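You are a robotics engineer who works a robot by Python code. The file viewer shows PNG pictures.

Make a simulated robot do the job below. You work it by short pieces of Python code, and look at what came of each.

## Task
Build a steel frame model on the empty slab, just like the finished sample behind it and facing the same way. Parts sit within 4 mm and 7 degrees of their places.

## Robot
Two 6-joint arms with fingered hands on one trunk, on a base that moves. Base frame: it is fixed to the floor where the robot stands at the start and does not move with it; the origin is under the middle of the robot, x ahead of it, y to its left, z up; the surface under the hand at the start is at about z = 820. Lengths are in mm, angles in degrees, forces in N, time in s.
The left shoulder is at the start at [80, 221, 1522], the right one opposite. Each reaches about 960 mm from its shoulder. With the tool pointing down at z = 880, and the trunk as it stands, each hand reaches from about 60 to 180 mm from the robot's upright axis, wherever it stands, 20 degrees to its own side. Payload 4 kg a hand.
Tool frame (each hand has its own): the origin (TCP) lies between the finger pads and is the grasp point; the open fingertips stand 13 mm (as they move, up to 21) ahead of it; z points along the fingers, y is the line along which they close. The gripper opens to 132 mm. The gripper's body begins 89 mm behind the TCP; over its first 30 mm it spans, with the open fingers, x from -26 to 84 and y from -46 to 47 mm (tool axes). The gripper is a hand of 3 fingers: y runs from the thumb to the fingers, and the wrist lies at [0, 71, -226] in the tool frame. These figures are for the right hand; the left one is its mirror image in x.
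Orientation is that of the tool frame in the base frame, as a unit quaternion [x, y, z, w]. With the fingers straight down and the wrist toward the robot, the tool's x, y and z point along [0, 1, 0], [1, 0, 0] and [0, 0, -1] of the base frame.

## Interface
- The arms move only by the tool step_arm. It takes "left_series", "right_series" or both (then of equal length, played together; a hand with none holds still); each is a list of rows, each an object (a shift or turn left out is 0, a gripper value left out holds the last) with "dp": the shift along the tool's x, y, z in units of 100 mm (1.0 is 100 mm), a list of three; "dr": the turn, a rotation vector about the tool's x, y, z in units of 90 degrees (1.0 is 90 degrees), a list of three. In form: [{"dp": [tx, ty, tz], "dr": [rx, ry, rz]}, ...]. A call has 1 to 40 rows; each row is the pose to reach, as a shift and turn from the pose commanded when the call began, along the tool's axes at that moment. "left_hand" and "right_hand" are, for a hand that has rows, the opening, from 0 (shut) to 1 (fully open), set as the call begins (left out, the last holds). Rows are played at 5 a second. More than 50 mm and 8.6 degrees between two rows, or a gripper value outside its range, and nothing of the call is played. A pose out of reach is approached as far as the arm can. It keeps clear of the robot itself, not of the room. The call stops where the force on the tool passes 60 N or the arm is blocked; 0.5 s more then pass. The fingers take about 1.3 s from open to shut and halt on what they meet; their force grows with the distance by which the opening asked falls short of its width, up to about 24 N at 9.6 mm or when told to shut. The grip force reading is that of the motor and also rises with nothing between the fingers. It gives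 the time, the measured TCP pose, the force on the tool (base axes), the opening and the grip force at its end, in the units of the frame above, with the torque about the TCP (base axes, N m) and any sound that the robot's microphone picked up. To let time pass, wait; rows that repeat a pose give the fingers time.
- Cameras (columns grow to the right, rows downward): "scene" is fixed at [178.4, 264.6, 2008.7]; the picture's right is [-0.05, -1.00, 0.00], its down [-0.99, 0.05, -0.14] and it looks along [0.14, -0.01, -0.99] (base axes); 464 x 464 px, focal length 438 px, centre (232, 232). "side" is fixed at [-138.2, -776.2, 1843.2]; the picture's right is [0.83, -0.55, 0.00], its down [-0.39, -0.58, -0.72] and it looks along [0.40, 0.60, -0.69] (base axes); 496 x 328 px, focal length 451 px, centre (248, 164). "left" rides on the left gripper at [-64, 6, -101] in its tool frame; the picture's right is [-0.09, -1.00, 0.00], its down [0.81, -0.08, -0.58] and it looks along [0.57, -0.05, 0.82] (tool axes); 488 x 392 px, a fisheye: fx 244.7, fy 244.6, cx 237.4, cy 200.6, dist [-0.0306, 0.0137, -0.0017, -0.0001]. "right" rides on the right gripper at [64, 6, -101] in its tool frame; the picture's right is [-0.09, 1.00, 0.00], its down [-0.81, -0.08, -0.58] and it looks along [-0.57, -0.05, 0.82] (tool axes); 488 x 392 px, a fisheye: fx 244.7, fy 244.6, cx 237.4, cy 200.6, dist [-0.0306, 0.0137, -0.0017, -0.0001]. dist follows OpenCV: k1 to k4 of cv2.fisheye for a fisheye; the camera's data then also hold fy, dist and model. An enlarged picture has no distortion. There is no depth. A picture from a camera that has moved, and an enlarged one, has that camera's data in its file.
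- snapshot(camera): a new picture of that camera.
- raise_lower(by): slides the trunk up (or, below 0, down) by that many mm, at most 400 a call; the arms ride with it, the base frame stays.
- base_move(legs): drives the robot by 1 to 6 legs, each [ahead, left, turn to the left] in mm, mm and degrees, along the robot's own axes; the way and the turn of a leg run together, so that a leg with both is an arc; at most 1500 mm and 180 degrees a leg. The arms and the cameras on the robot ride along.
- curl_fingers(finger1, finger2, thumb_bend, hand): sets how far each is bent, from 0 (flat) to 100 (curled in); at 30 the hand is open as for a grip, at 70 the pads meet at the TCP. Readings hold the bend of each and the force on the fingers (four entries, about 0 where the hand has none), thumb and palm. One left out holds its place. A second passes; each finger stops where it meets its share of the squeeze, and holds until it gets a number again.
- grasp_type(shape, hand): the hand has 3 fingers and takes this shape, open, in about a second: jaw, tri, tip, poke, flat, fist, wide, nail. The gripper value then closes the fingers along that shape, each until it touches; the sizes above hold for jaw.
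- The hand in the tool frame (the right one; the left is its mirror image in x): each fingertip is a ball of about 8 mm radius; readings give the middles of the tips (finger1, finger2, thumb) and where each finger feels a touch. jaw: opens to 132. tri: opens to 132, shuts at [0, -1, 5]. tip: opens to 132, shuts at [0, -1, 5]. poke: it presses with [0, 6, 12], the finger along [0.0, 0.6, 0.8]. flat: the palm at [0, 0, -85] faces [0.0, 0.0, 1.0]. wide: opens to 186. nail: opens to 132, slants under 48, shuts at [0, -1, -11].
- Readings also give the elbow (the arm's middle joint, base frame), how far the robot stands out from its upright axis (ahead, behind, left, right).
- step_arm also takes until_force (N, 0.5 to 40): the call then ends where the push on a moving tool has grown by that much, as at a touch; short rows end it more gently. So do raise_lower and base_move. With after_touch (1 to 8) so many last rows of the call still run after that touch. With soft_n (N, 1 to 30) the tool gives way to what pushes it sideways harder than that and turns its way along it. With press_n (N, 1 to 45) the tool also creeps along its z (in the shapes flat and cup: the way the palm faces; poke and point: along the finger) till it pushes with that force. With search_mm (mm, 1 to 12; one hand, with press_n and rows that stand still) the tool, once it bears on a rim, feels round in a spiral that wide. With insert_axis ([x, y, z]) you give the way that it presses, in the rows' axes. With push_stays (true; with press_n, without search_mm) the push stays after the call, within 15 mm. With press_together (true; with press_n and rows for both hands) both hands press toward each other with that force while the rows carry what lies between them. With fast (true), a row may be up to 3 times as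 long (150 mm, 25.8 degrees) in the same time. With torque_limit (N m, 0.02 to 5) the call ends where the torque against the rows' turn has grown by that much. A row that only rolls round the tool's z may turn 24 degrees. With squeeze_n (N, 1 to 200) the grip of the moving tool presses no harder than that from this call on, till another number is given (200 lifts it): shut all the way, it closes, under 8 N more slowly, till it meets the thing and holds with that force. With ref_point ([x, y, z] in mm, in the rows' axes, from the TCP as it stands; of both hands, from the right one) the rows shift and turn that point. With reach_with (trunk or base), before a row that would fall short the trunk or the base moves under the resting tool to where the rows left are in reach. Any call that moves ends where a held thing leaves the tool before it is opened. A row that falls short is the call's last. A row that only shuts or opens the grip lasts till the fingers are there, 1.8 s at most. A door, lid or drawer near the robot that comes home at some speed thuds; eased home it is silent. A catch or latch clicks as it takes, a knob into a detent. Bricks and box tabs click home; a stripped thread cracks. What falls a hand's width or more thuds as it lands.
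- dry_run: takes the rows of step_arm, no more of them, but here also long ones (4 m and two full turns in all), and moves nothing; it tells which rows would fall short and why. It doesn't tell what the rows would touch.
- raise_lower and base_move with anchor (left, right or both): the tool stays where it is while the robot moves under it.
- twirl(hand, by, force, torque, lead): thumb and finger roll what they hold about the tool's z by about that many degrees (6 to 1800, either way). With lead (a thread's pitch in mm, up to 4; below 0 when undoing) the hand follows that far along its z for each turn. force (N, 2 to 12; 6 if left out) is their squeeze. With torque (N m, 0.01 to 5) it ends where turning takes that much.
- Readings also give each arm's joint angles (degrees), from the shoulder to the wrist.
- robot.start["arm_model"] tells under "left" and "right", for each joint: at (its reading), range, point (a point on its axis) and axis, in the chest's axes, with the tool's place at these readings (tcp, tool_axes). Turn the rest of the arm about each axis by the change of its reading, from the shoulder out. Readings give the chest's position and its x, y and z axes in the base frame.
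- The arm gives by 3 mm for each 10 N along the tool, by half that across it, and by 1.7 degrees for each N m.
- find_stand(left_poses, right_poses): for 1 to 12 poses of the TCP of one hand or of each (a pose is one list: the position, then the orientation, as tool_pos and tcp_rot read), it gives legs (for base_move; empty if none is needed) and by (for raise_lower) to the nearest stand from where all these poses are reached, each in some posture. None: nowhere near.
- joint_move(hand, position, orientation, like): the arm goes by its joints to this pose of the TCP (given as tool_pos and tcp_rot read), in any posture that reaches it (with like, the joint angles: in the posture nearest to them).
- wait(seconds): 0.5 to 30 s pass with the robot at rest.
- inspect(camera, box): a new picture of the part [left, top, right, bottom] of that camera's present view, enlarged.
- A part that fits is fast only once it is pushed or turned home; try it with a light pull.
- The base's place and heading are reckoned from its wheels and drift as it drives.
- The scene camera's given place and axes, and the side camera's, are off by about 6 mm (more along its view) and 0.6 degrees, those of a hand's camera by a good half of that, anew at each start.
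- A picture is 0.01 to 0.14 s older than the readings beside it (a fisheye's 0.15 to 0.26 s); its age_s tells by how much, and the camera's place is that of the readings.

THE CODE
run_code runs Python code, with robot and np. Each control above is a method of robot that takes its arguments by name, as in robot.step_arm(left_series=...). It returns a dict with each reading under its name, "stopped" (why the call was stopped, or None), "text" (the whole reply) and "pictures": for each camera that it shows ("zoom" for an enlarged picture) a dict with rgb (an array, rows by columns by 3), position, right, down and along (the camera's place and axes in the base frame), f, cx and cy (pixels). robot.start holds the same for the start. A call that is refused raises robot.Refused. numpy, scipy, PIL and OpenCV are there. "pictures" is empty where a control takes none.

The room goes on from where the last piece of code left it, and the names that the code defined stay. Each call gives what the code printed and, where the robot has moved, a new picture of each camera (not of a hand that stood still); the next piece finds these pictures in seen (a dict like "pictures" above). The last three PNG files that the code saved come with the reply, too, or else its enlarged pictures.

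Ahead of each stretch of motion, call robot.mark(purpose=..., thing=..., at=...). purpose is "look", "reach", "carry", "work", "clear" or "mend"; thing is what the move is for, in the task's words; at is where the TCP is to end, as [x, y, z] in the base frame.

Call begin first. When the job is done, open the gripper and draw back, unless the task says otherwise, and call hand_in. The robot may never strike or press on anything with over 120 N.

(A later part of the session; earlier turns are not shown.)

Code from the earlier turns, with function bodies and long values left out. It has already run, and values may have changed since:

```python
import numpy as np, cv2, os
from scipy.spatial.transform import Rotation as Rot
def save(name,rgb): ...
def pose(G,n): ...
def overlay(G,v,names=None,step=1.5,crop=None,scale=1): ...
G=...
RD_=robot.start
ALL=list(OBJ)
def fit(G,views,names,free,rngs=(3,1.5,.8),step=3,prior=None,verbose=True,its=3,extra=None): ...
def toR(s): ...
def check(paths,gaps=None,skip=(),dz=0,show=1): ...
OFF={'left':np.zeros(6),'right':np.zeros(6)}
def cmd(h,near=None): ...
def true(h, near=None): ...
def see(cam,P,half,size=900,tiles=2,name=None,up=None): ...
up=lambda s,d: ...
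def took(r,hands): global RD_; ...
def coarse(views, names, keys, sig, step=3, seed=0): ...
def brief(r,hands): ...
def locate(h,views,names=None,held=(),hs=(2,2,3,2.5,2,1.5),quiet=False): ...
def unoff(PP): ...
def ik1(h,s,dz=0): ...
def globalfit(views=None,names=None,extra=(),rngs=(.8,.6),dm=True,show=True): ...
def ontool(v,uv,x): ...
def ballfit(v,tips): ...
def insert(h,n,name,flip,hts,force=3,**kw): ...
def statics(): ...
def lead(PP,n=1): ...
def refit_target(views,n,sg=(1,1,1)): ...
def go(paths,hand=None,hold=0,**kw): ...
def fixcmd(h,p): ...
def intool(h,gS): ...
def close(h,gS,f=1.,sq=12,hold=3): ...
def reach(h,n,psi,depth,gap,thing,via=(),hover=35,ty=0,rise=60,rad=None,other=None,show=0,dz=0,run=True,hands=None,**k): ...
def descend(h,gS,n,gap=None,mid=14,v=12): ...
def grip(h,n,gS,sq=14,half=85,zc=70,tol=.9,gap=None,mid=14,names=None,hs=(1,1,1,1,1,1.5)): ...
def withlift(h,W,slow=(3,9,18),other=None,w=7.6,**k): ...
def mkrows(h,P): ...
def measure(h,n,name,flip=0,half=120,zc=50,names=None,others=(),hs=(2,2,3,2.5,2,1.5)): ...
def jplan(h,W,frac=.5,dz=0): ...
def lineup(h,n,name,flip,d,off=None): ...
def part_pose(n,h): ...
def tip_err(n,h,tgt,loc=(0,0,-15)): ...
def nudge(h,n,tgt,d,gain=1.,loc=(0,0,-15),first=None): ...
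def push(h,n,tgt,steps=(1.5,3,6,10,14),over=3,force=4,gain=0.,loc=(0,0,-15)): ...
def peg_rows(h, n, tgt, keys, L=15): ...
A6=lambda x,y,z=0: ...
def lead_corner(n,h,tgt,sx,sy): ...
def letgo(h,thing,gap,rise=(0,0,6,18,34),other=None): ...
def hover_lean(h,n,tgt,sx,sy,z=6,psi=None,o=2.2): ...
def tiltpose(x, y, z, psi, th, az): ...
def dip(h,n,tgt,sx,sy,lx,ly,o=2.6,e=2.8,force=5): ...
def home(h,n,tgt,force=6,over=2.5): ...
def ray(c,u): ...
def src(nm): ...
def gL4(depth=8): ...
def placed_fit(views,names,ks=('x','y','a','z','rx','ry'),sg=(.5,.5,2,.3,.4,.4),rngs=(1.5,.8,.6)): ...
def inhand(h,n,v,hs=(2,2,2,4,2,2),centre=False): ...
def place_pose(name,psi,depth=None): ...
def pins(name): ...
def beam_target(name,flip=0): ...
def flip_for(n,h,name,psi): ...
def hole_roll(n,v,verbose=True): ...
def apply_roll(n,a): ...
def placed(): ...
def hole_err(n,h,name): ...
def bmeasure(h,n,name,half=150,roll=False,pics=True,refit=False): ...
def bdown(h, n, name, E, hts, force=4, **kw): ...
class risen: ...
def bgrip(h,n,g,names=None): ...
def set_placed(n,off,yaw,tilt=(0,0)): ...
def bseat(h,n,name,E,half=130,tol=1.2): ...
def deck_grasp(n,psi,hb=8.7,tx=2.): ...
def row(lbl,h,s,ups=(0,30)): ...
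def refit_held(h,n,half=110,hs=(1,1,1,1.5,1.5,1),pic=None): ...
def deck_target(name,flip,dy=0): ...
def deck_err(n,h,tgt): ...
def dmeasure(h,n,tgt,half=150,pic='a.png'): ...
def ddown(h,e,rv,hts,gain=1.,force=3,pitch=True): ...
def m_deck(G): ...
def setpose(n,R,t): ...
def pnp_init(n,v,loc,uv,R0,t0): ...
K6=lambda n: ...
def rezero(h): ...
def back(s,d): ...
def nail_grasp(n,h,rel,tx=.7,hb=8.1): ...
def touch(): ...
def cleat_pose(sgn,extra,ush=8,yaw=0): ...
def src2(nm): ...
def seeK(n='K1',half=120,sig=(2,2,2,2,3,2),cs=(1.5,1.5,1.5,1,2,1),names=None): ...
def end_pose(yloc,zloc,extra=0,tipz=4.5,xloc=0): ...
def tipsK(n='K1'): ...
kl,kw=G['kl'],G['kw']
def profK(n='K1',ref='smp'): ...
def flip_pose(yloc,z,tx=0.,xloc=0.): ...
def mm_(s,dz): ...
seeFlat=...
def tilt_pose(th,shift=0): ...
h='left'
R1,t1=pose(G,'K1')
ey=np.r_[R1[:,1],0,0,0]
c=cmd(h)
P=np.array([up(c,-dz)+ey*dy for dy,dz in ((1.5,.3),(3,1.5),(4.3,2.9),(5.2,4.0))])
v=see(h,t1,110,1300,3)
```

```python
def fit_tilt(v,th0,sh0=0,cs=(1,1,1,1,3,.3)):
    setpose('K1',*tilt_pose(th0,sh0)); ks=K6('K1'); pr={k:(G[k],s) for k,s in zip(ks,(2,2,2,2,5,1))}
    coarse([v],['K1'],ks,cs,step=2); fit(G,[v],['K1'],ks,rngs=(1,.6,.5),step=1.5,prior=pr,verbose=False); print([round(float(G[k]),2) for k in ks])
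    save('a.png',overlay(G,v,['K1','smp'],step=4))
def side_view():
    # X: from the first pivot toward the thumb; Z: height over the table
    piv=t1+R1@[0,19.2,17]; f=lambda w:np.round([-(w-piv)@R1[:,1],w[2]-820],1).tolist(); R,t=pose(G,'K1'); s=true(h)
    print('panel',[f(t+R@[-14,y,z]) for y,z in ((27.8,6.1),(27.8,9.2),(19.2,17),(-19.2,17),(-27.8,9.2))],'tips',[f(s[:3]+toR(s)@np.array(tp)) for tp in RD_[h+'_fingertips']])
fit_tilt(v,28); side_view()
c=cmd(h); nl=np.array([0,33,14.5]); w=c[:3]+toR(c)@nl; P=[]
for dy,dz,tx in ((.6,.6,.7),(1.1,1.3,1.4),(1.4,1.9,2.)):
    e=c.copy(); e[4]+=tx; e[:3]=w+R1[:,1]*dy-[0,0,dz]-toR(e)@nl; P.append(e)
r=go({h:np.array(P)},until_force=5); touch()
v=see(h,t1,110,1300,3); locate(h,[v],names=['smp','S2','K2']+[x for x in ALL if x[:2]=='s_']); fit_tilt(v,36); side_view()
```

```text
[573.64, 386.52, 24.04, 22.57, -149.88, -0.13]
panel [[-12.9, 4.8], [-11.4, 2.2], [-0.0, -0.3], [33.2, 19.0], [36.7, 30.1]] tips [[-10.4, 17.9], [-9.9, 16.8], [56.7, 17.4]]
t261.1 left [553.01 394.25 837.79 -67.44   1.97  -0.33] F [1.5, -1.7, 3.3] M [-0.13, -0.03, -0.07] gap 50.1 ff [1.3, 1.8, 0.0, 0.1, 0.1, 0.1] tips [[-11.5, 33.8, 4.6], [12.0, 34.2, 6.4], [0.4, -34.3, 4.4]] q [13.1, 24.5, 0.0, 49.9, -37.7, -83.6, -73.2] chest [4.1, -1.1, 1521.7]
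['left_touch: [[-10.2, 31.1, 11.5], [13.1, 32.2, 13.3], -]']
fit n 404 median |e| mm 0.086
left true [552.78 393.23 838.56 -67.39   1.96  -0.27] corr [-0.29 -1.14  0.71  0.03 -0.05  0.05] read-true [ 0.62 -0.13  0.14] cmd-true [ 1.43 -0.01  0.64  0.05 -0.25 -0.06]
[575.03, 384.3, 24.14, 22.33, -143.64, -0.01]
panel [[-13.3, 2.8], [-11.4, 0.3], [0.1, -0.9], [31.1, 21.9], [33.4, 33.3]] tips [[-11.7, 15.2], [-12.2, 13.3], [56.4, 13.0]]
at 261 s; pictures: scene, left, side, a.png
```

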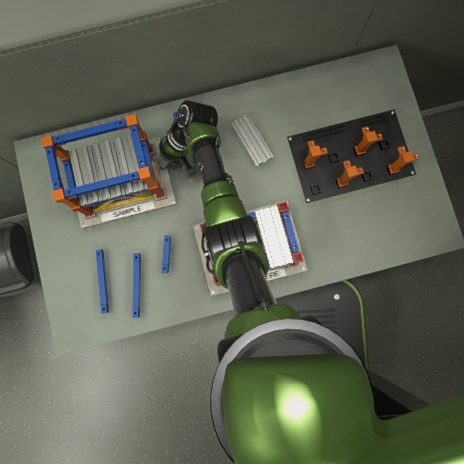

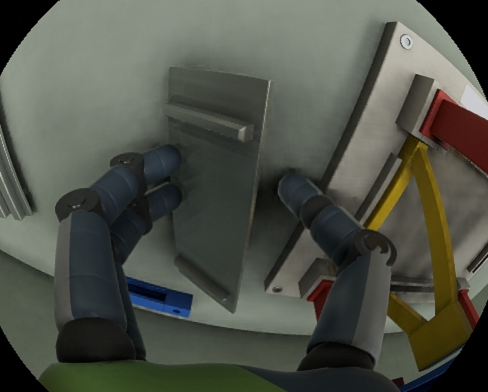

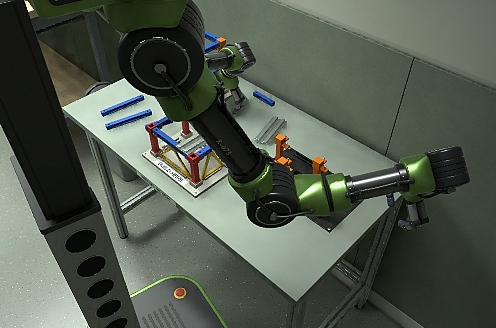

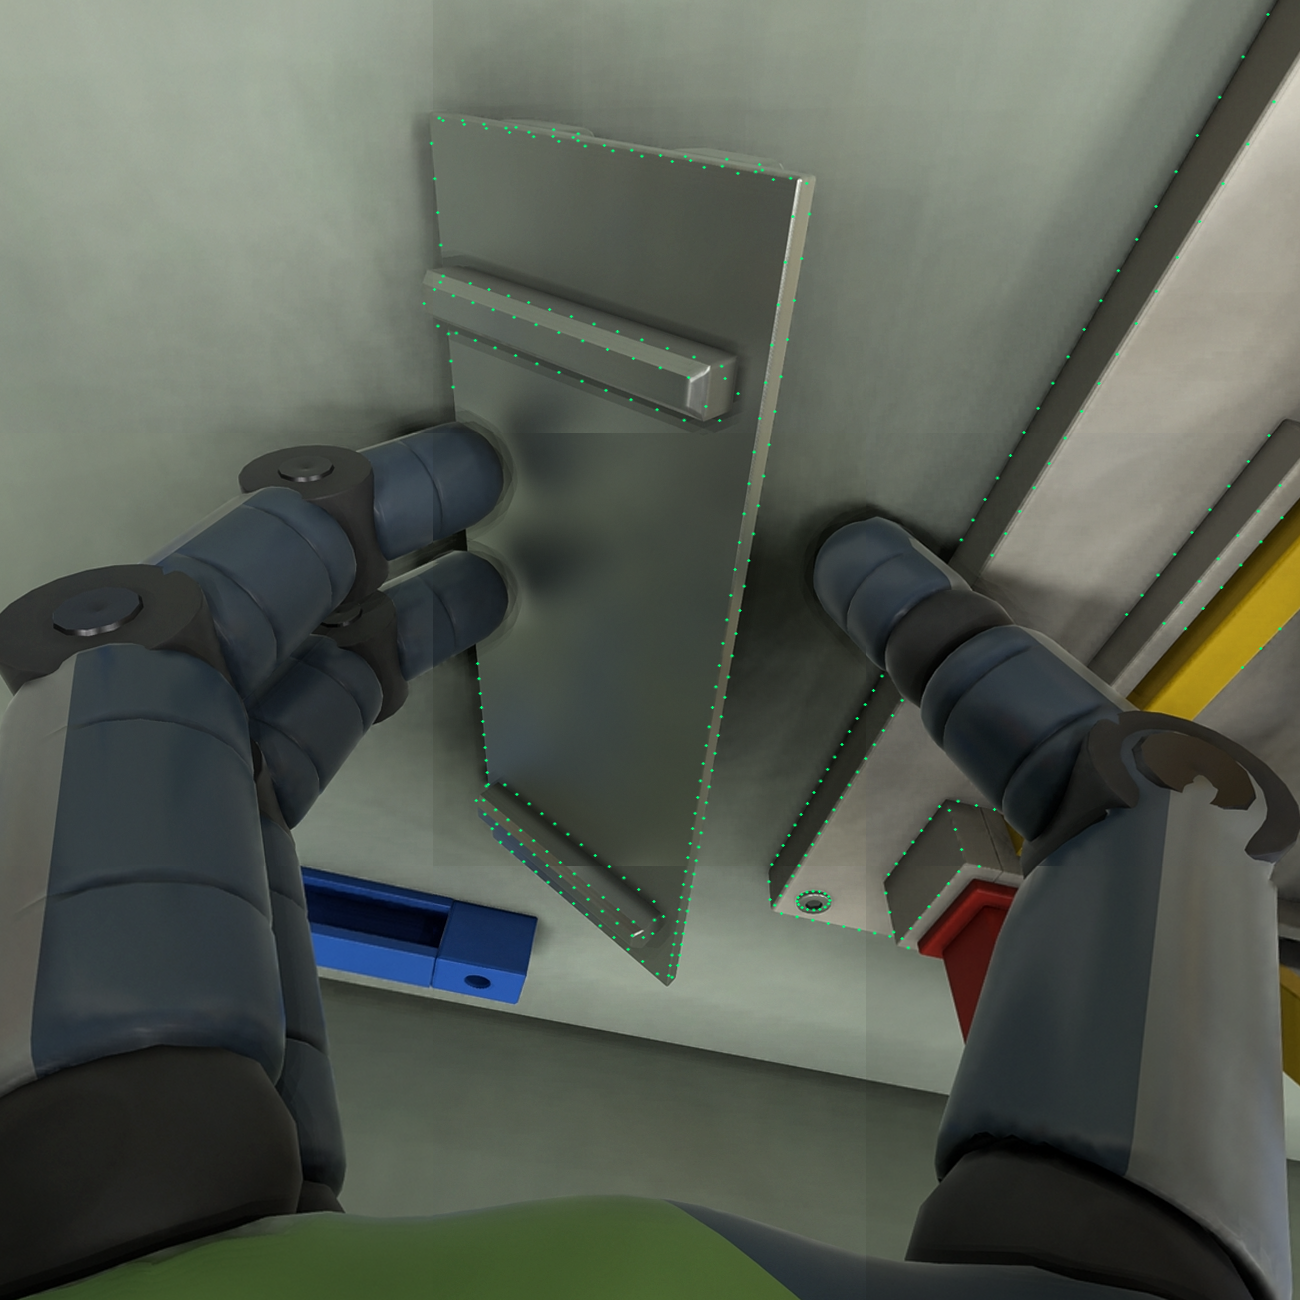

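```python
print(RD_['left_bend'])
r=robot.curl_fingers(thumb_bend=68,hand='left'); took(r,(h,)); brief(r,(h,)); touch(); print(r['left_bend'])
v=see(h,t1,110,1300,3); locate(h,[v],names=['smp','S2','K2']+[x for x in ALL if x[:2]=='s_']); fit_tilt(v,38); side_view()
```

```text
[55.0, 54.0, 55.0]
t262.1 left [553.02 394.22 837.89 -67.45   1.98  -0.33] F [-0.2, -1.9, 2.2] M [-0.14, -0.04, 0.01] gap 46.0 ff [0.9, 2.1, 0.0, 0.1, 0.1, 0.1] tips [[-11.5, 33.8, 4.6], [12.0, 34.2, 6.4], [-0.1, -26.6, 5.6]] q [13.1, 24.5, 0.0, 49.9, -37.7, -83.6, -73.2] chest [4.1, -1.1, 1521.7]
['left_touch: [[-10.1, 30.9, 11.7], [12.4, 32.9, 12.7], -]']
[55.0, 54.0, 61.0]
fit n 383 median |e| mm 0.084
left true [552.9  393.36 838.43 -67.41   1.99  -0.26] corr [-0.21 -0.94  0.47  0.02 -0.06  0.05] read-true [ 0.5  -0.26  0.27] cmd-true [ 1.31 -0.14  0.77  0.08 -0.28 -0.07]
[574.73, 384.4, 24.87, 22.32, -143.21, -0.03]
panel [[-12.9, 3.4], [-11.0, 0.9], [0.5, -0.2], [31.3, 22.8], [33.5, 34.2]] tips [[-11.6, 15.1], [-12.1, 13.2], [48.7, 11.9]]
at 262 s; pictures: scene, left, side, a.png
```

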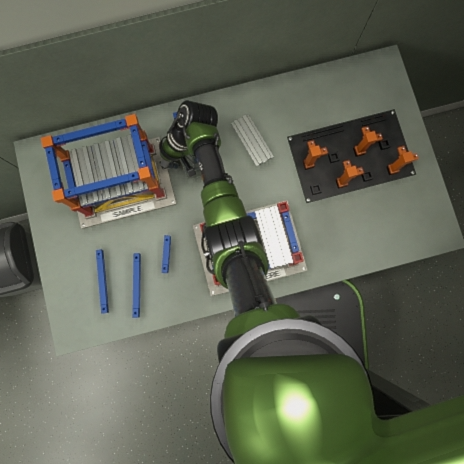

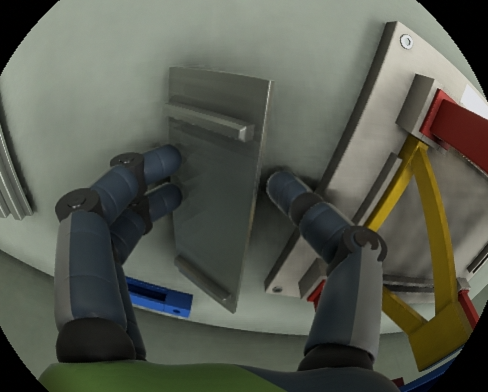

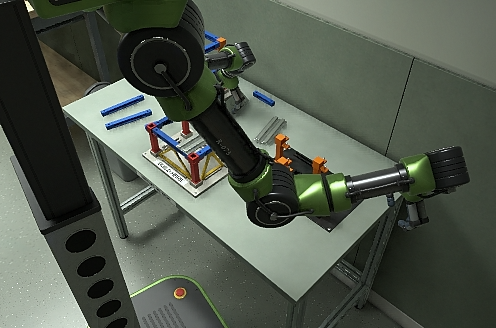

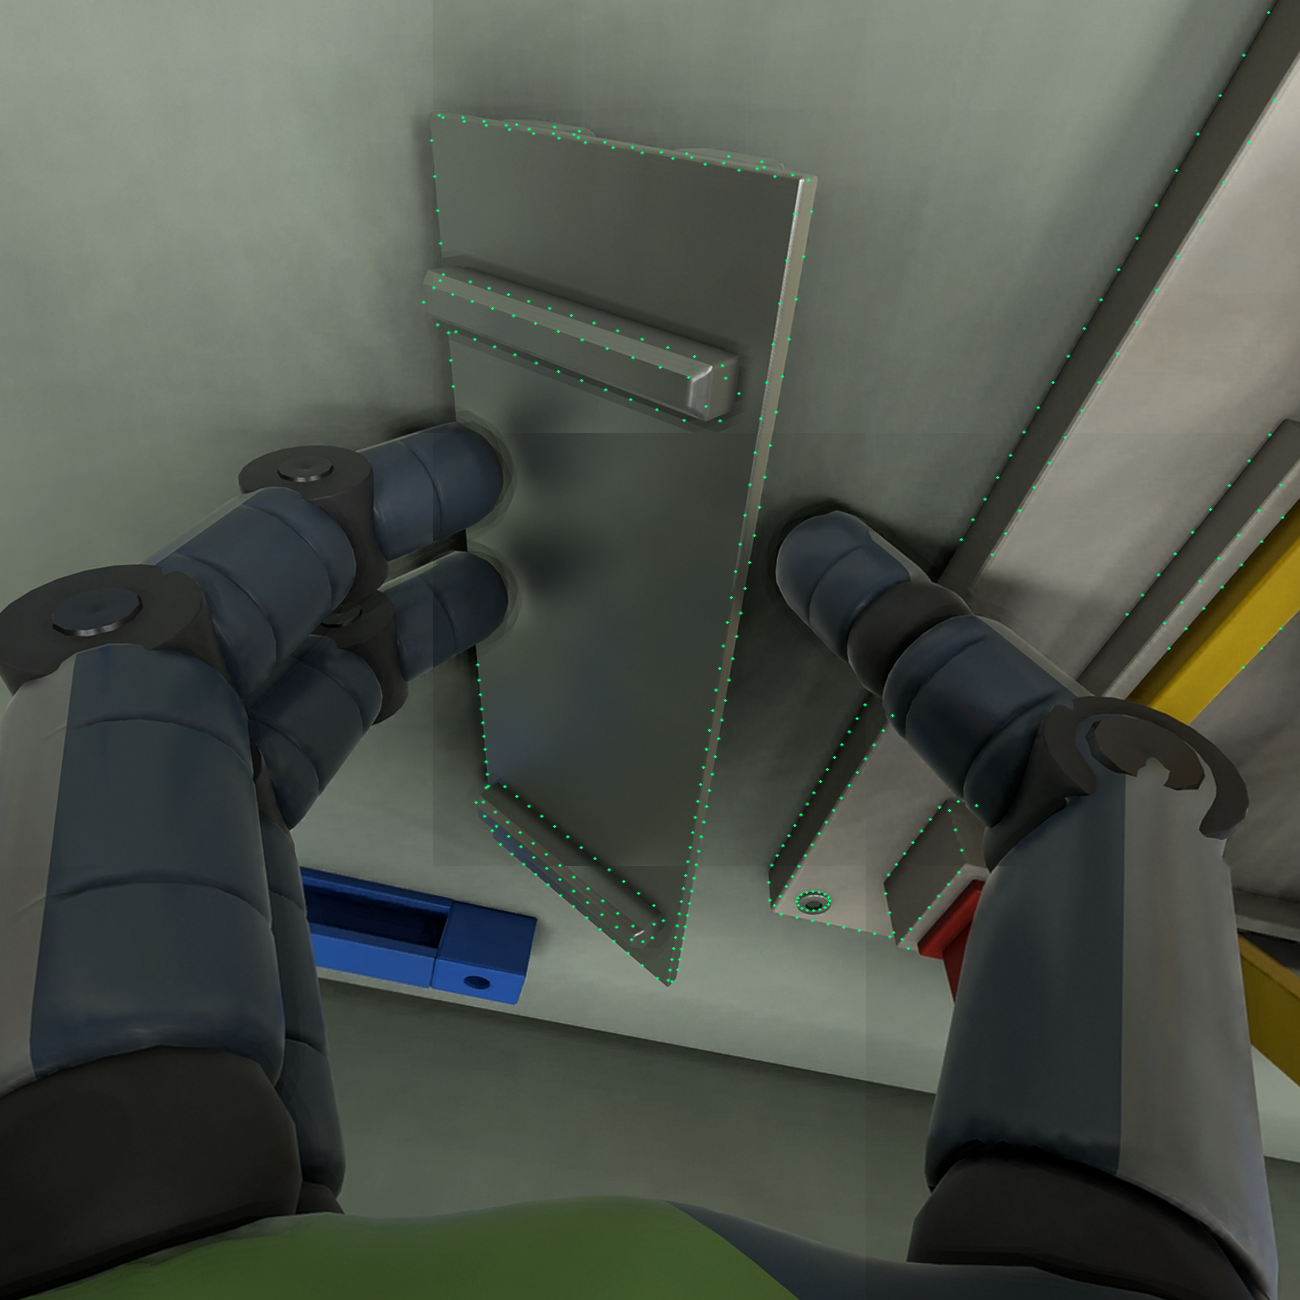

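```python
r=robot.snapshot(camera='left'); print({k:r[k] for k in r if k in('time','left_bend','left_fingertips','left_finger forces','left_shape')}); print(r['text'][:900]); print(RD_['text'])
```

```text
{}
taken
time: 262.1
left_tool_pos: [553.4, 393.1, 838.7]
left_tcp_rot: [0.981, 0.195, 0.001, 0.017]
left_force: [-0.2, -1.9, 2.2]
left_mean force: [0.39, -1.56, 2.6]
left_moment: [-0.14, -0.04, 0.01]
left_finger_gap: 46.0
left_grip_force: 1.5
left_shape: fingers
left_bend: [55.0, 54.0, 61.0]
left_finger forces: [0.9, 2.1, 0.0, 0.1, 0.1, 0.1]
left_fingertips: [[-11.5, 33.8, 4.6], [12.0, 34.2, 6.4], [-0.1, -26.6, 5.6]]
left_touch: [[-10.1, 30.9, 11.7], [12.4, 32.9, 12.7], -]
left_joint angles: [13.1, 24.5, 0.0, 49.9, -37.7, -83.6, -73.2]
left_elbow: [266.7, 264.8, 1193.7]
right_tool_pos: [540.0, -401.6, 1011.0]
right_tcp_rot: [0.994, -0.113, 0.0, -0.004]
right_force: [0.0, 0.7, 0.4]
right_mean force: [-0.1, -0.1, -0.01]
right_moment: [0.03, -0.05, 0.0]
right_finger_gap: 42.3
right_grip_force: 0.1
right_shape: nail
right_bend: [61.0, 61.0, 48.0]
right_finger forces: [0.0, 0.0, 0.0, 0.0, 0.0, 0.0]
right_fingertips: [[12.0, 29.8, -11.0], [-11.5, 28.7, -11.2], [0.0, -30.8, -11.5]]
right_joint angles: [29.6, 20.8, 0.0, 84.4, 42.1, -112.2, 87.5]
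right_elbow: [226.4, -303.7, 1187.3]
trunk travel left (down, up): [-774.0, 66.0]
robot x, y, heading: [-0.8, 2.2, -0.2]
stands out: [629.0, 290.0, 460.0, 535.0]
chest position: [4.1, -1.1, 1521.7]
chest axes: [[1.0, 0.0, -0.0025], [0.0, 1.0, 0.0006], [0.0025, -0.0006, 1.0]]
at 262 s; pictures: none, as the robot has not moved
```

```python
r=robot.curl_fingers(thumb_bend=70,hand='left'); took(r,(h,)); brief(r,(h,)); touch(); print(r['left_bend'])
if r['left_fingertips'][2][1]<-14 and r['left_finger forces'][4]<.8:
    r=robot.wait(seconds=0.8); took(r,(h,)); brief(r,(h,)); touch(); print(r['left_bend'])
v=see(h,t1,110,1300,3); locate(h,[v],names=['smp','S2','K2']+[x for x in ALL if x[:2]=='s_']); fit_tilt(v,39); side_view()
```

```text
t263.1 left [553.02 394.22 837.89 -67.45   1.98  -0.33] F [0.6, -1.2, 2.1] M [-0.09, -0.07, -0.02] gap 34.9 ff [1.0, 2.0, 0.1, 0.0, 0.0, 0.0] tips [[-11.5, 33.8, 4.6], [12.0, 34.2, 6.4], [-0.1, -14.8, 4.9]] q [13.1, 24.5, 0.0, 49.9, -37.7, -83.6, -73.2] chest [4.1, -1.1, 1521.7]
['left_touch: [[-9.7, 29.8, 12.5], [12.8, 31.1, 12.7], -]']
[55.0, 54.0, 68.0]
t263.9 left [553.02 394.22 837.89 -67.45   1.98  -0.33] F [0.7, -0.5, 3.4] M [-0.07, -0.06, -0.01] gap 34.1 ff [1.0, 2.1, 0.0, 0.1, 0.0, 0.1] tips [[-11.5, 33.8, 4.6], [12.0, 34.2, 6.4], [0.1, -13.8, 5.2]] q [13.1, 24.5, 0.0, 49.9, -37.7, -83.6, -73.2] chest [4.1, -1.1, 1521.7]
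['left_touch: [[-9.8, 31.0, 12.8], [12.9, 32.8, 13.1], -]']
[55.0, 54.0, 68.0]
fit n 362 median |e| mm 0.071
left true [553.07 393.44 838.33 -67.43   1.99  -0.27] corr [-0.04 -0.83  0.37  0.01 -0.06  0.03] read-true [ 0.33 -0.34  0.37] cmd-true [ 1.14 -0.22  0.87  0.09 -0.29 -0.06]
[575.24, 384.65, 23.93, 22.28, -143.83, -0.06]
panel [[-13.1, 2.6], [-11.2, 0.1], [0.3, -1.1], [31.3, 21.6], [33.6, 33.0]] tips [[-11.6, 15.0], [-12.1, 13.1], [35.9, 12.6]]
at 264 s; pictures: scene, left, side, a.png
```

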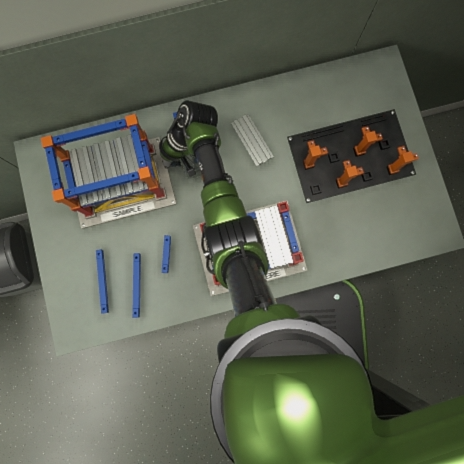

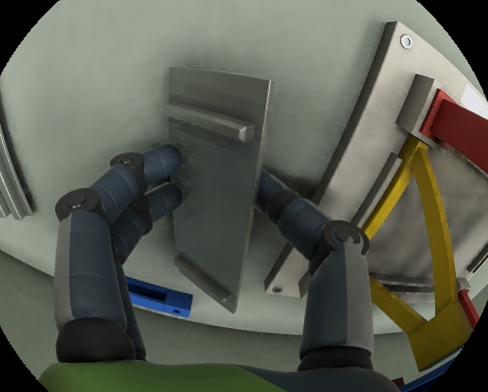

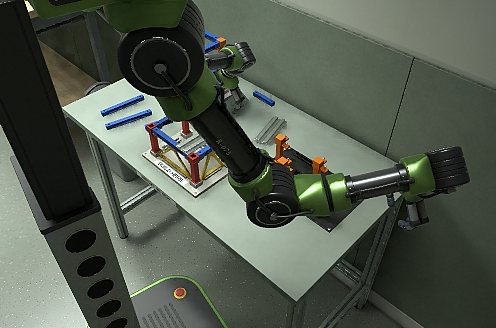

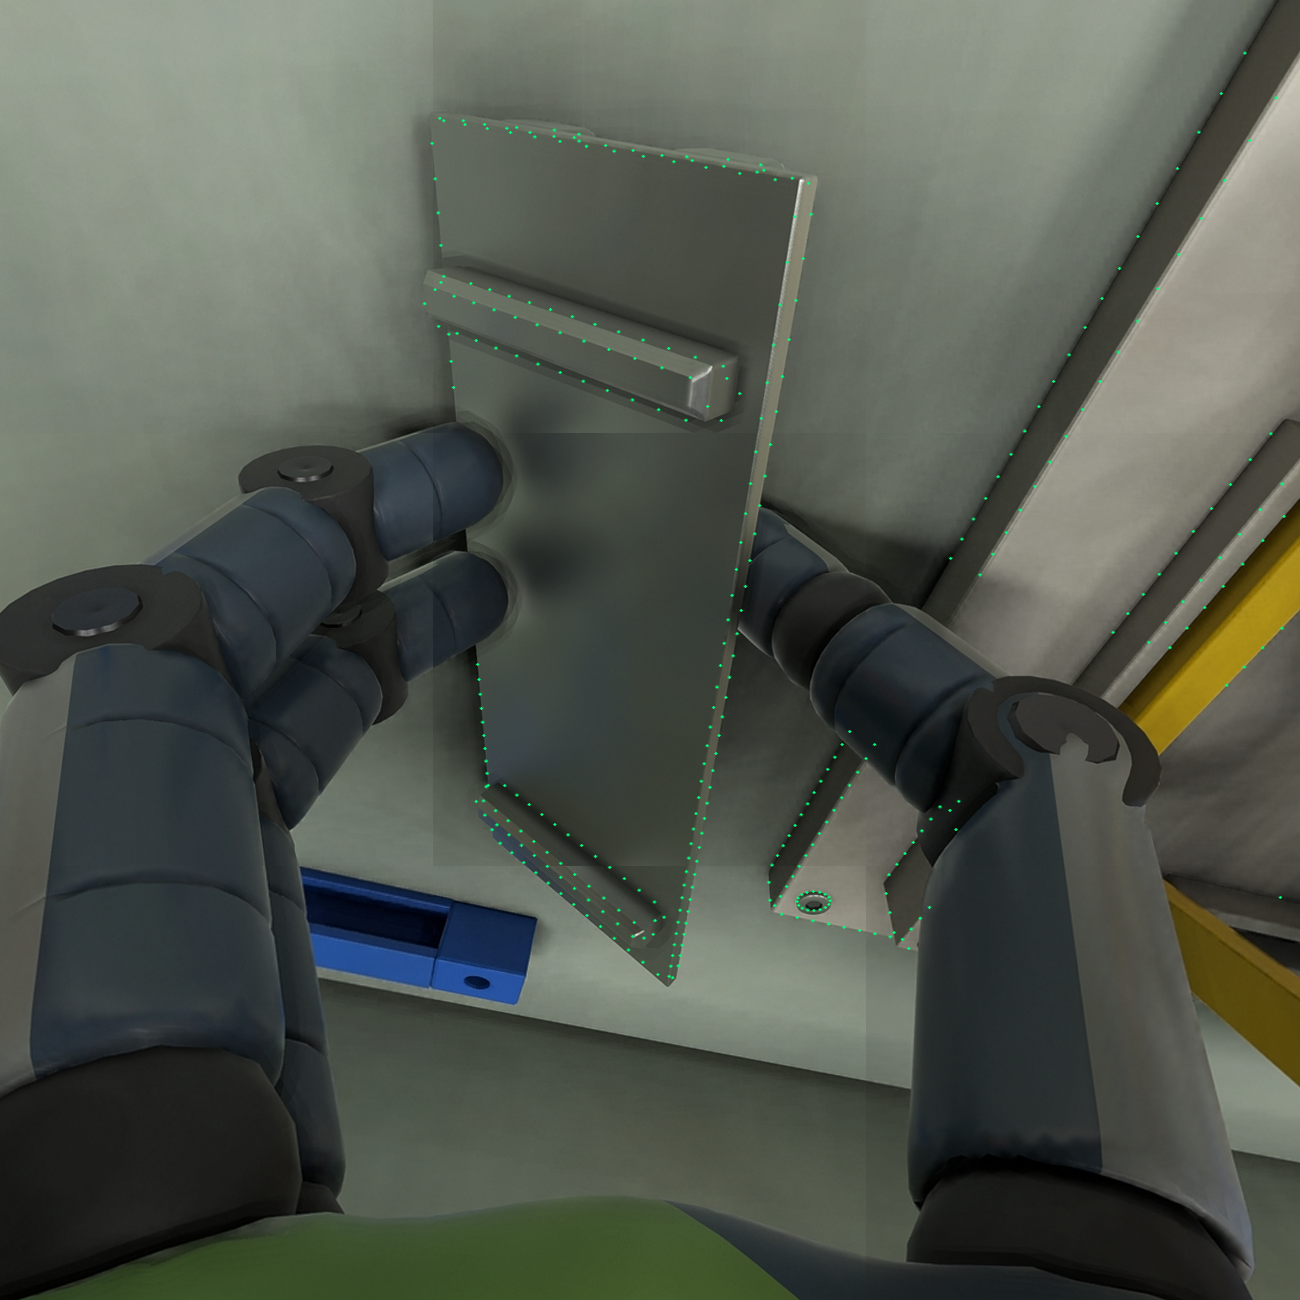

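```python
c=cmd(h); X0,Z0=35.9,12.6
arc=[(35,14.5),(31.8,18),(27.4,24),(21,30.6),(14,36.7),(5.8,41.2),(-3.3,44.3),(-10,45.5),(-15,46),(-18,50),(-19,56)]
P=np.array([c+ey*(X0-x)+[0,0,z-Z0,0,0,0] for x,z in arc]); check(unoff({h:P}),{h:48},skip=('K1',),show=5)
robot.mark(purpose='mend',thing='fallen deck panel',at=[float(x) for x in (P[-1]-OFF[h])[:3]])
r=go({h:P},until_force=5); touch()
v=see(h,t1+R1@[0,50,10],130,1300,3); save('a.png',v['rgb'])
```

```text
0 | l [553 393 840 -67   2   0] q[ 13  25  50 -38 -84 -73] m 31    7 table | arms 302
 5 | l [565 366 867 -67   2   0] q[ 10  24  56 -37 -90 -74] m 25   34 table | arms 302
10 | l [574 343 882 -67   2   0] q[  7  24  58 -36 -93 -73] m 22   49 table | arms 302
{'left m': (21.8, 10), 'left': (7.1, 'table', 0), 'arms': (302, 0)}
t265.1 left [554.66 389.96 843.36 -67.29   1.8   -0.36] F [0.0, -0.4, 1.7] M [-0.1, 0.0, -0.06] gap 26.6 ff [1.6, 1.0, 0.0, 0.0, 0.7, 0.1] tips [[-12.2, 33.0, 5.2], [12.0, 32.5, 6.6], [-0.6, -7.6, 3.3]] q [12.6, 24.4, 0.0, 51.0, -37.6, -84.8, -73.3] chest [4.2, -0.9, 1521.8]
  >> stopped in row 4 (left hand): the held thing left the tool; the commanded pose is now the measured one []
['left_touch: [[-12.4, 29.2, 10.0], [10.3, 28.2, 11.5], [-0.2, -2.0, -3.8]]']
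at 265 s; pictures: scene, left, side, a.png
```

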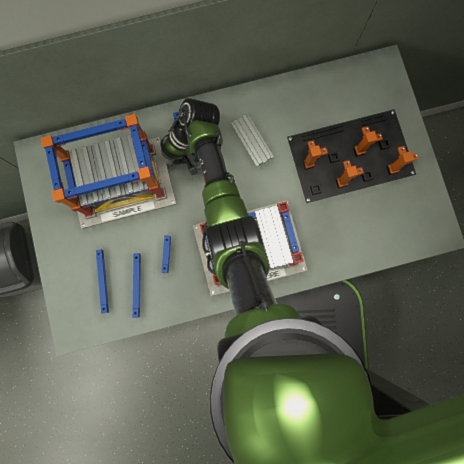

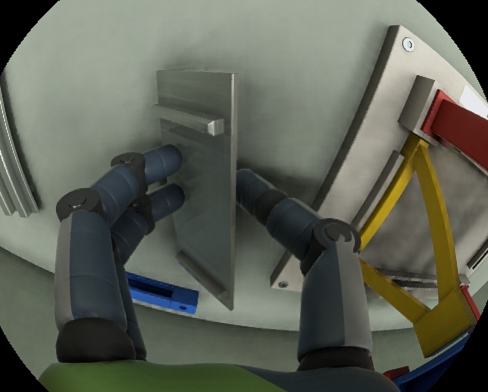

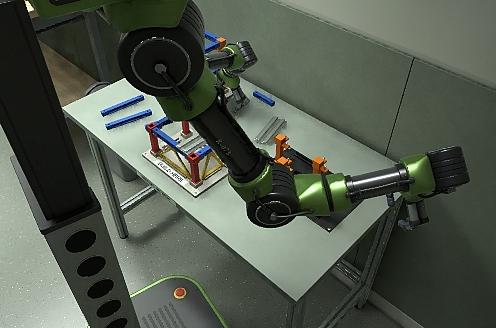

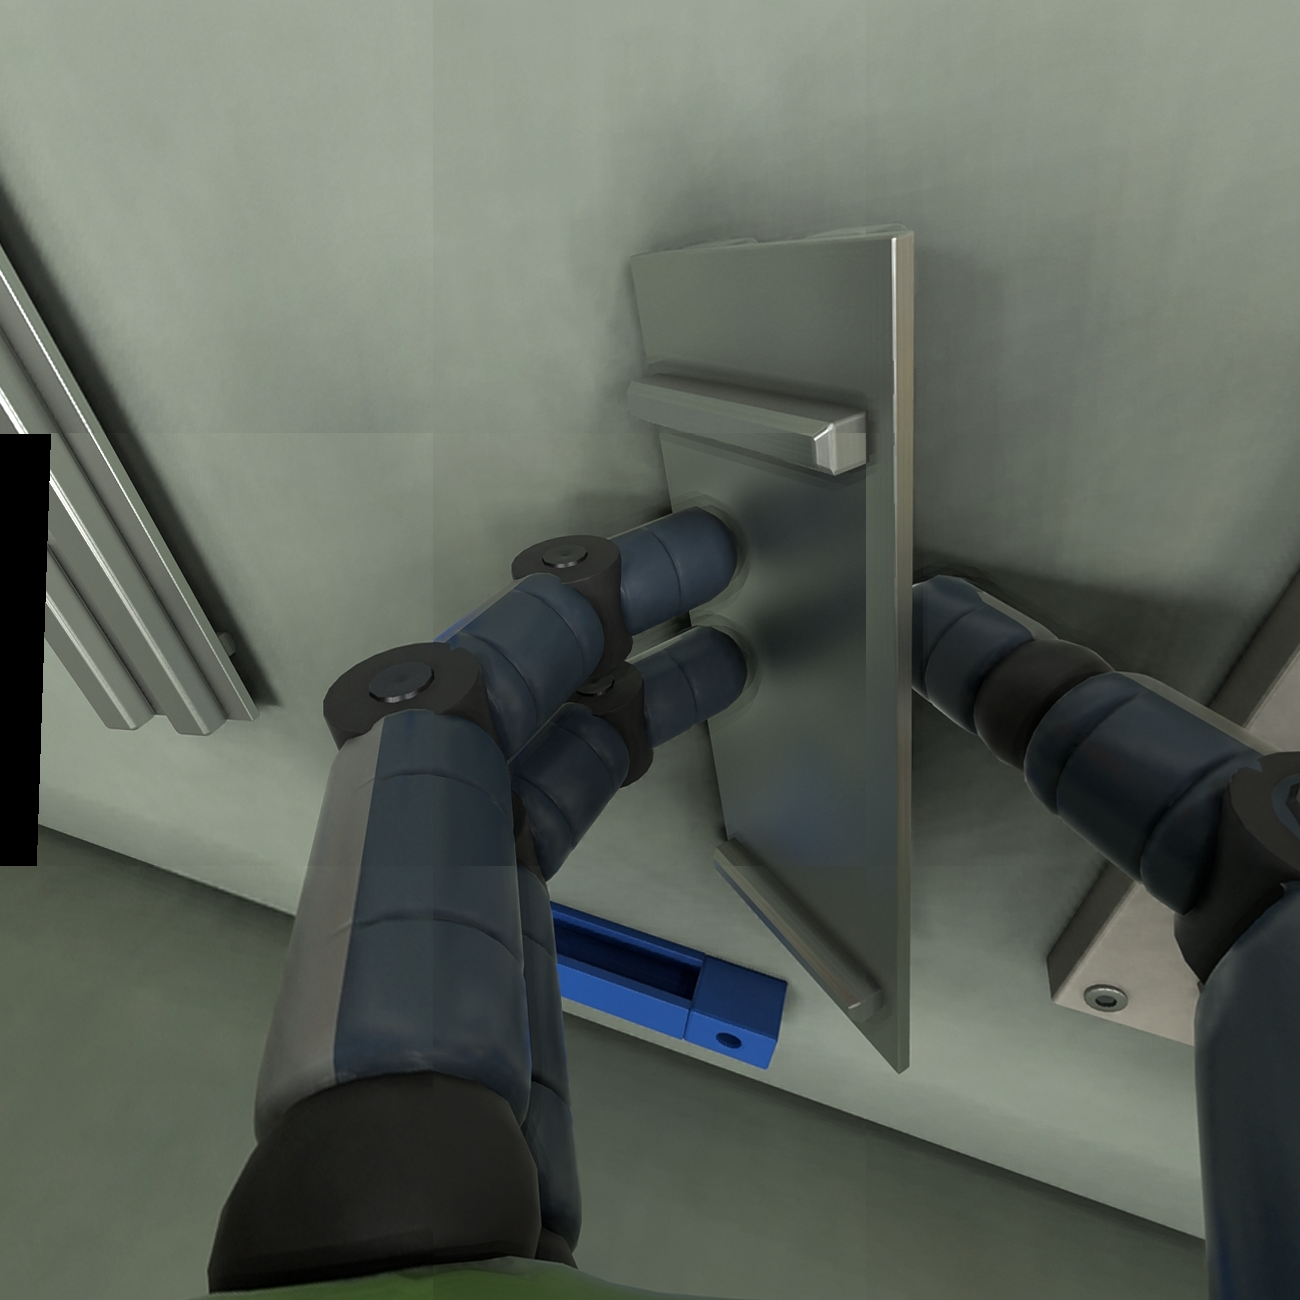

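```python
v=see(h,t1,110,1300,3); locate(h,[v],names=['smp','S2','K2']+[x for x in ALL if x[:2]=='s_'])
def tilt_pose(th,shift=0):
    p0=t1+R1@[0,19.2,17]; f=lambda a:Rot.from_rotvec(np.radians(a)*R1[:,0]).as_matrix()
    a=min(th,42.); R=f(a)@R1; t=p0+f(a)@(t1-p0)
    if th>42: p1=t+R@[0,27.8,9.2]; t=p1+f(th-42)@(t-p1); R=f(th-42)@R
    return R,t+R1[:,1]*shift
fit_tilt(v,51,0,cs=(1.5,1.5,1,1,3,.3)); side_view(); print(RD_['left_bend'],cmd(h),true(h))
```

```text
fit n 380 median |e| mm 0.101
left true [555.17 388.79 843.22 -67.39   1.83  -0.32] corr [ 0.38 -1.05 -0.18 -0.01 -0.05 -0.1 ] read-true [ 1.03  1.01 -0.82] cmd-true [ 0.66  0.53  1.53  0.05 -0.13 -0.01]
[578.46, 376.89, 26.34, 25.34, -130.42, -0.98]
panel [[-16.7, 1.1], [-14.4, -1.0], [-2.9, 0.5], [22.0, 29.8], [21.6, 41.4]] tips [[-15.9, 19.1], [-15.5, 17.6], [24.7, 19.7]]
[55.0, 55.0, 71.0] [555.83 389.33 844.75 -67.34   1.7   -0.33] [555.17 388.79 843.22 -67.39   1.83  -0.32]
at 265 s; pictures: a.png
```

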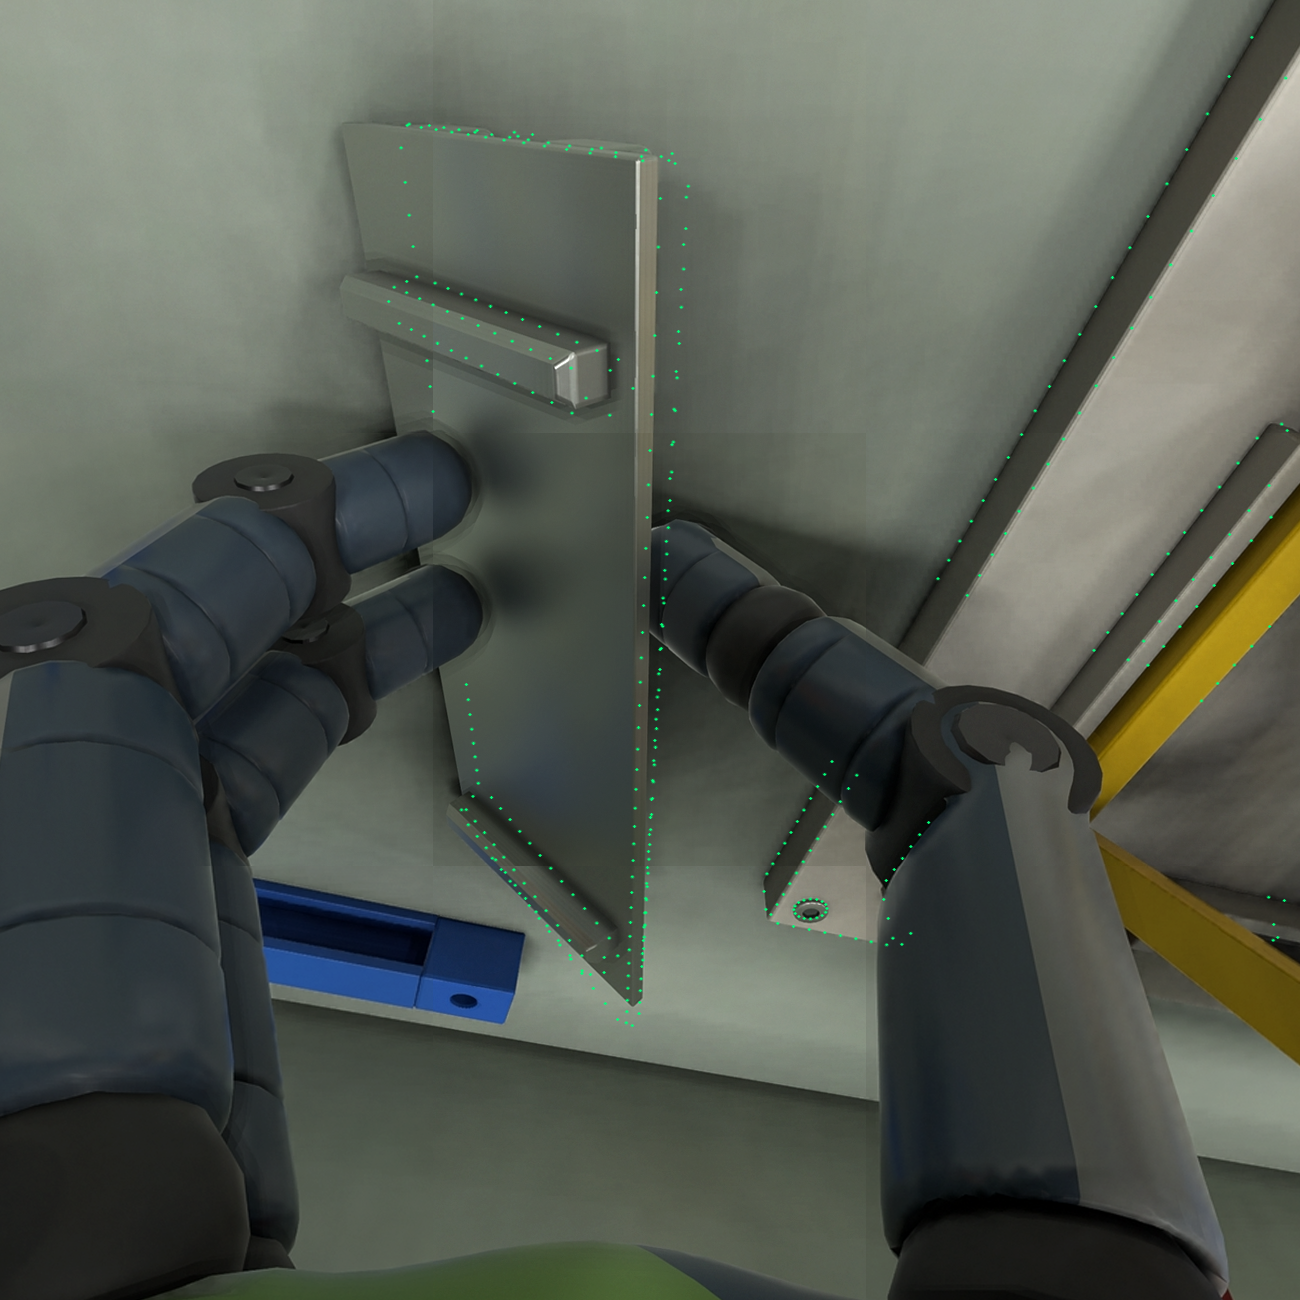

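```python
loc=[(-kl,kw,6.1),(-kl,-kw,6.1),(kl,-kw,6.1),(-52,24.5,0),(-52,-24.5,0),(52,24.5,0),(52,-24.5,0)]
uv=[(343,124),(639,158),(634,1005),(341,295),(556,383),(449,812),(590,948)]
pnp_init('K1',v,loc,uv,*tilt_pose(48,5)); ks=K6('K1'); pr={k:(G[k],3) for k in ks}
fit(G,[v],['K1'],ks,rngs=(1,.6,.5),step=1.5,prior=pr,verbose=False); print([round(float(G[k]),2) for k in ks]); save('a.png',overlay(G,v,['K1','smp'],step=4)); side_view(); tipsK()
```

```text
pnp rms px 5.047549516395531
[579.57, 374.36, 24.48, 26.66, -137.23, -0.51]
panel [[-22.7, 1.1], [-20.6, -1.2], [-9.0, -1.1], [19.1, 25.0], [20.1, 36.5]] tips [[-15.9, 19.1], [-15.5, 17.6], [24.7, 19.7]]
[556.63 353.49 839.15] [-29.91   9.62  -1.91]
[578.79 363.21 837.59] [-5.76 11.74 -1.47]
[551.72 395.47 839.69] [-15.46 -19.82  24.76]
at 265 s; pictures: a.png
```

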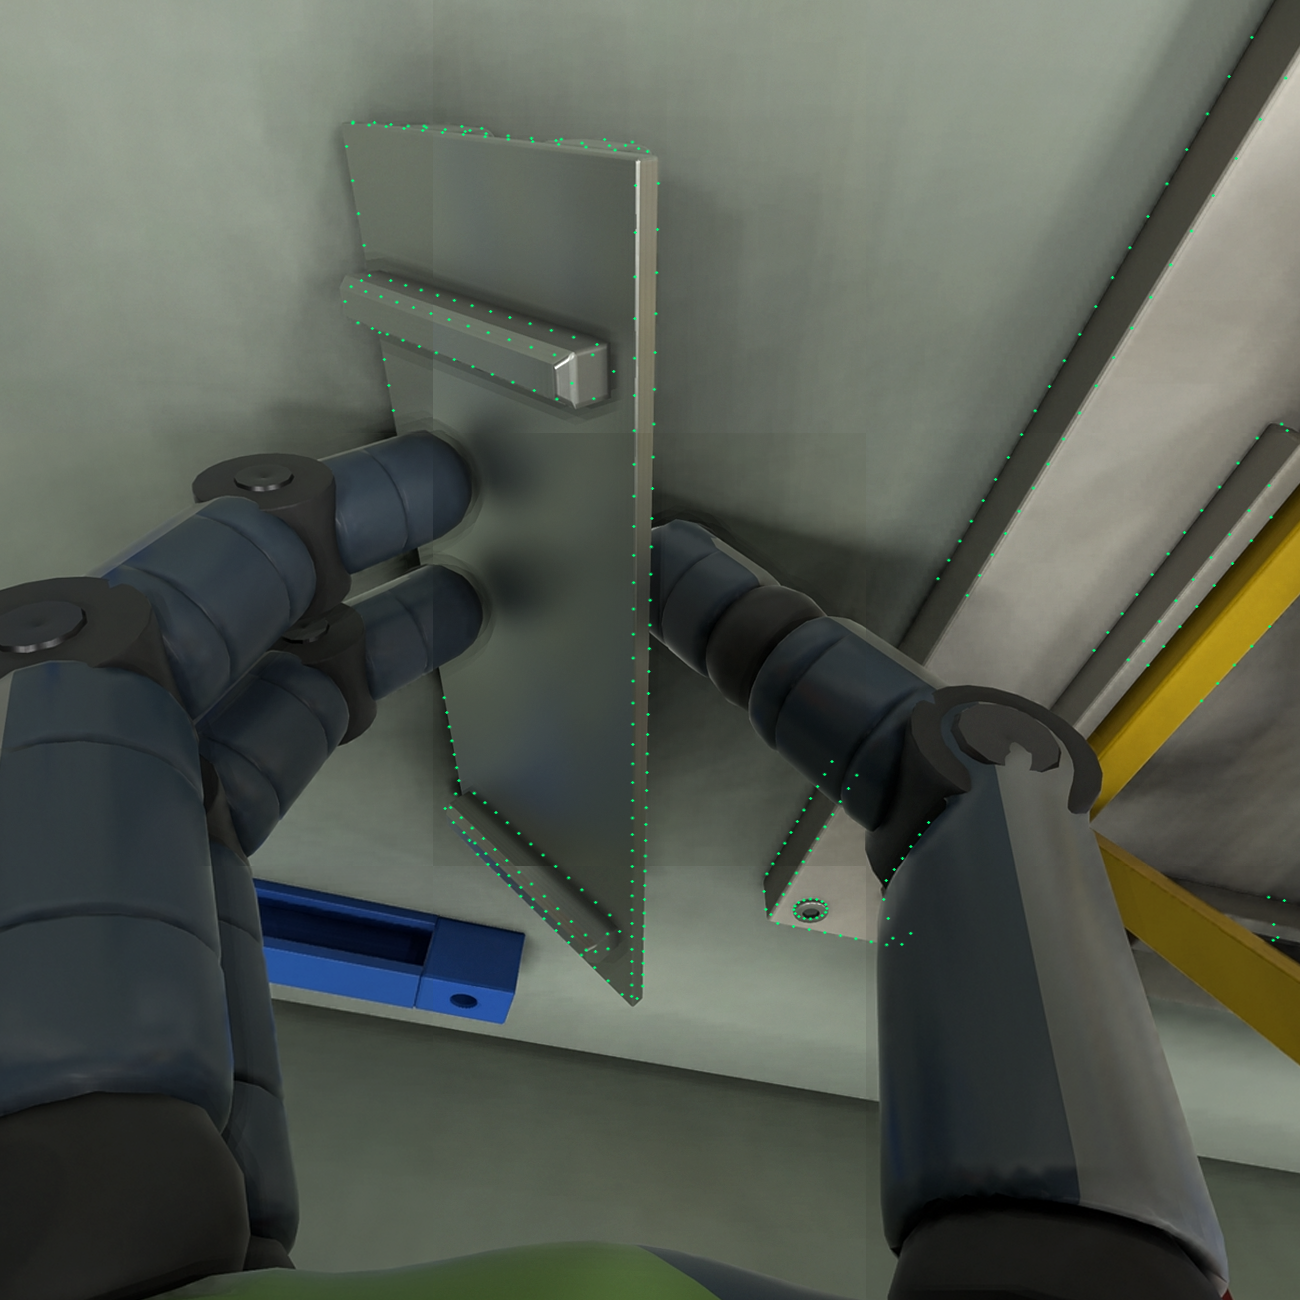

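```python
c=cmd(h); X0,Z0=24.7,19.7; px=-20.6
arc=[(px+r_*np.cos(np.radians(a)),r_*np.sin(np.radians(a))) for a,r_ in ((27,50),(34,50),(43,49.6),(53,49),(63,48.4),(73,47.8),(83,47.2),(92,47),(100,47.5),(106,49.5),(110,54),(111,60))]
P=np.array([c+ey*(X0-x)+[0,0,z-Z0,0,0,0] for x,z in arc]); print(np.round(arc,1).tolist()); check(unoff({h:P}),{h:48},skip=('K1',),show=5)
robot.mark(purpose='mend',thing='fallen deck panel',at=[float(x) for x in (P[-1]-OFF[h])[:3]])
r=go({h:P},until_force=5); touch()
v=see(h,t1+R1@[0,50,10],130,1300,3); save('a.png',v['rgb'])
```

```text
[[24.0, 22.7], [20.9, 28.0], [15.7, 33.8], [8.9, 39.1], [1.4, 43.1], [-6.6, 45.7], [-14.8, 46.8], [-22.2, 47.0], [-28.8, 46.8], [-34.2, 47.6], [-39.1, 50.7], [-42.1, 56.0]]
 0 | l [555 388 846 -67   2   0] q[ 12  24  51 -38 -85 -73] m 30   13 table | arms 302
 5 | l [567 360 869 -67   2   0] q[  9  24  56 -37 -90 -73] m 25   36 table | arms 302
10 | l [580 330 874 -67   2   0] q[  6  26  54 -36 -92 -71] m 23   41 table | arms 302
11 | l [581 327 880 -67   2   0] q[  5  26  55 -36 -93 -71] m 22   47 table | arms 302
{'left m': (21.5, 11), 'left': (13.2, 'table', 0), 'arms': (302, 0)}
t266.2 left [555.53 388.15 848.95 -67.34   2.02  -0.37] F [0.1, -0.1, 5.1] M [-0.29, 0.0, -0.01] gap 27.9 ff [6.2, 0.0, 0.1, 0.1, 1.4, 0.0] tips [[-11.5, 34.6, 5.4], [11.6, 32.1, 6.3], [-0.6, -7.6, 3.3]] q [12.5, 24.0, 0.0, 52.6, -37.4, -85.7, -74.1] chest [2.3, -0.1, 1521.5]
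  >> stopped in row 3 (left hand): the held thing left the tool; the commanded pose is now the measured one []
['left_touch: [[-16.0, 34.3, 14.4], -, [1.1, -1.2, -1.1]]']
at 266 s; pictures: scene, left, side, a.png
```

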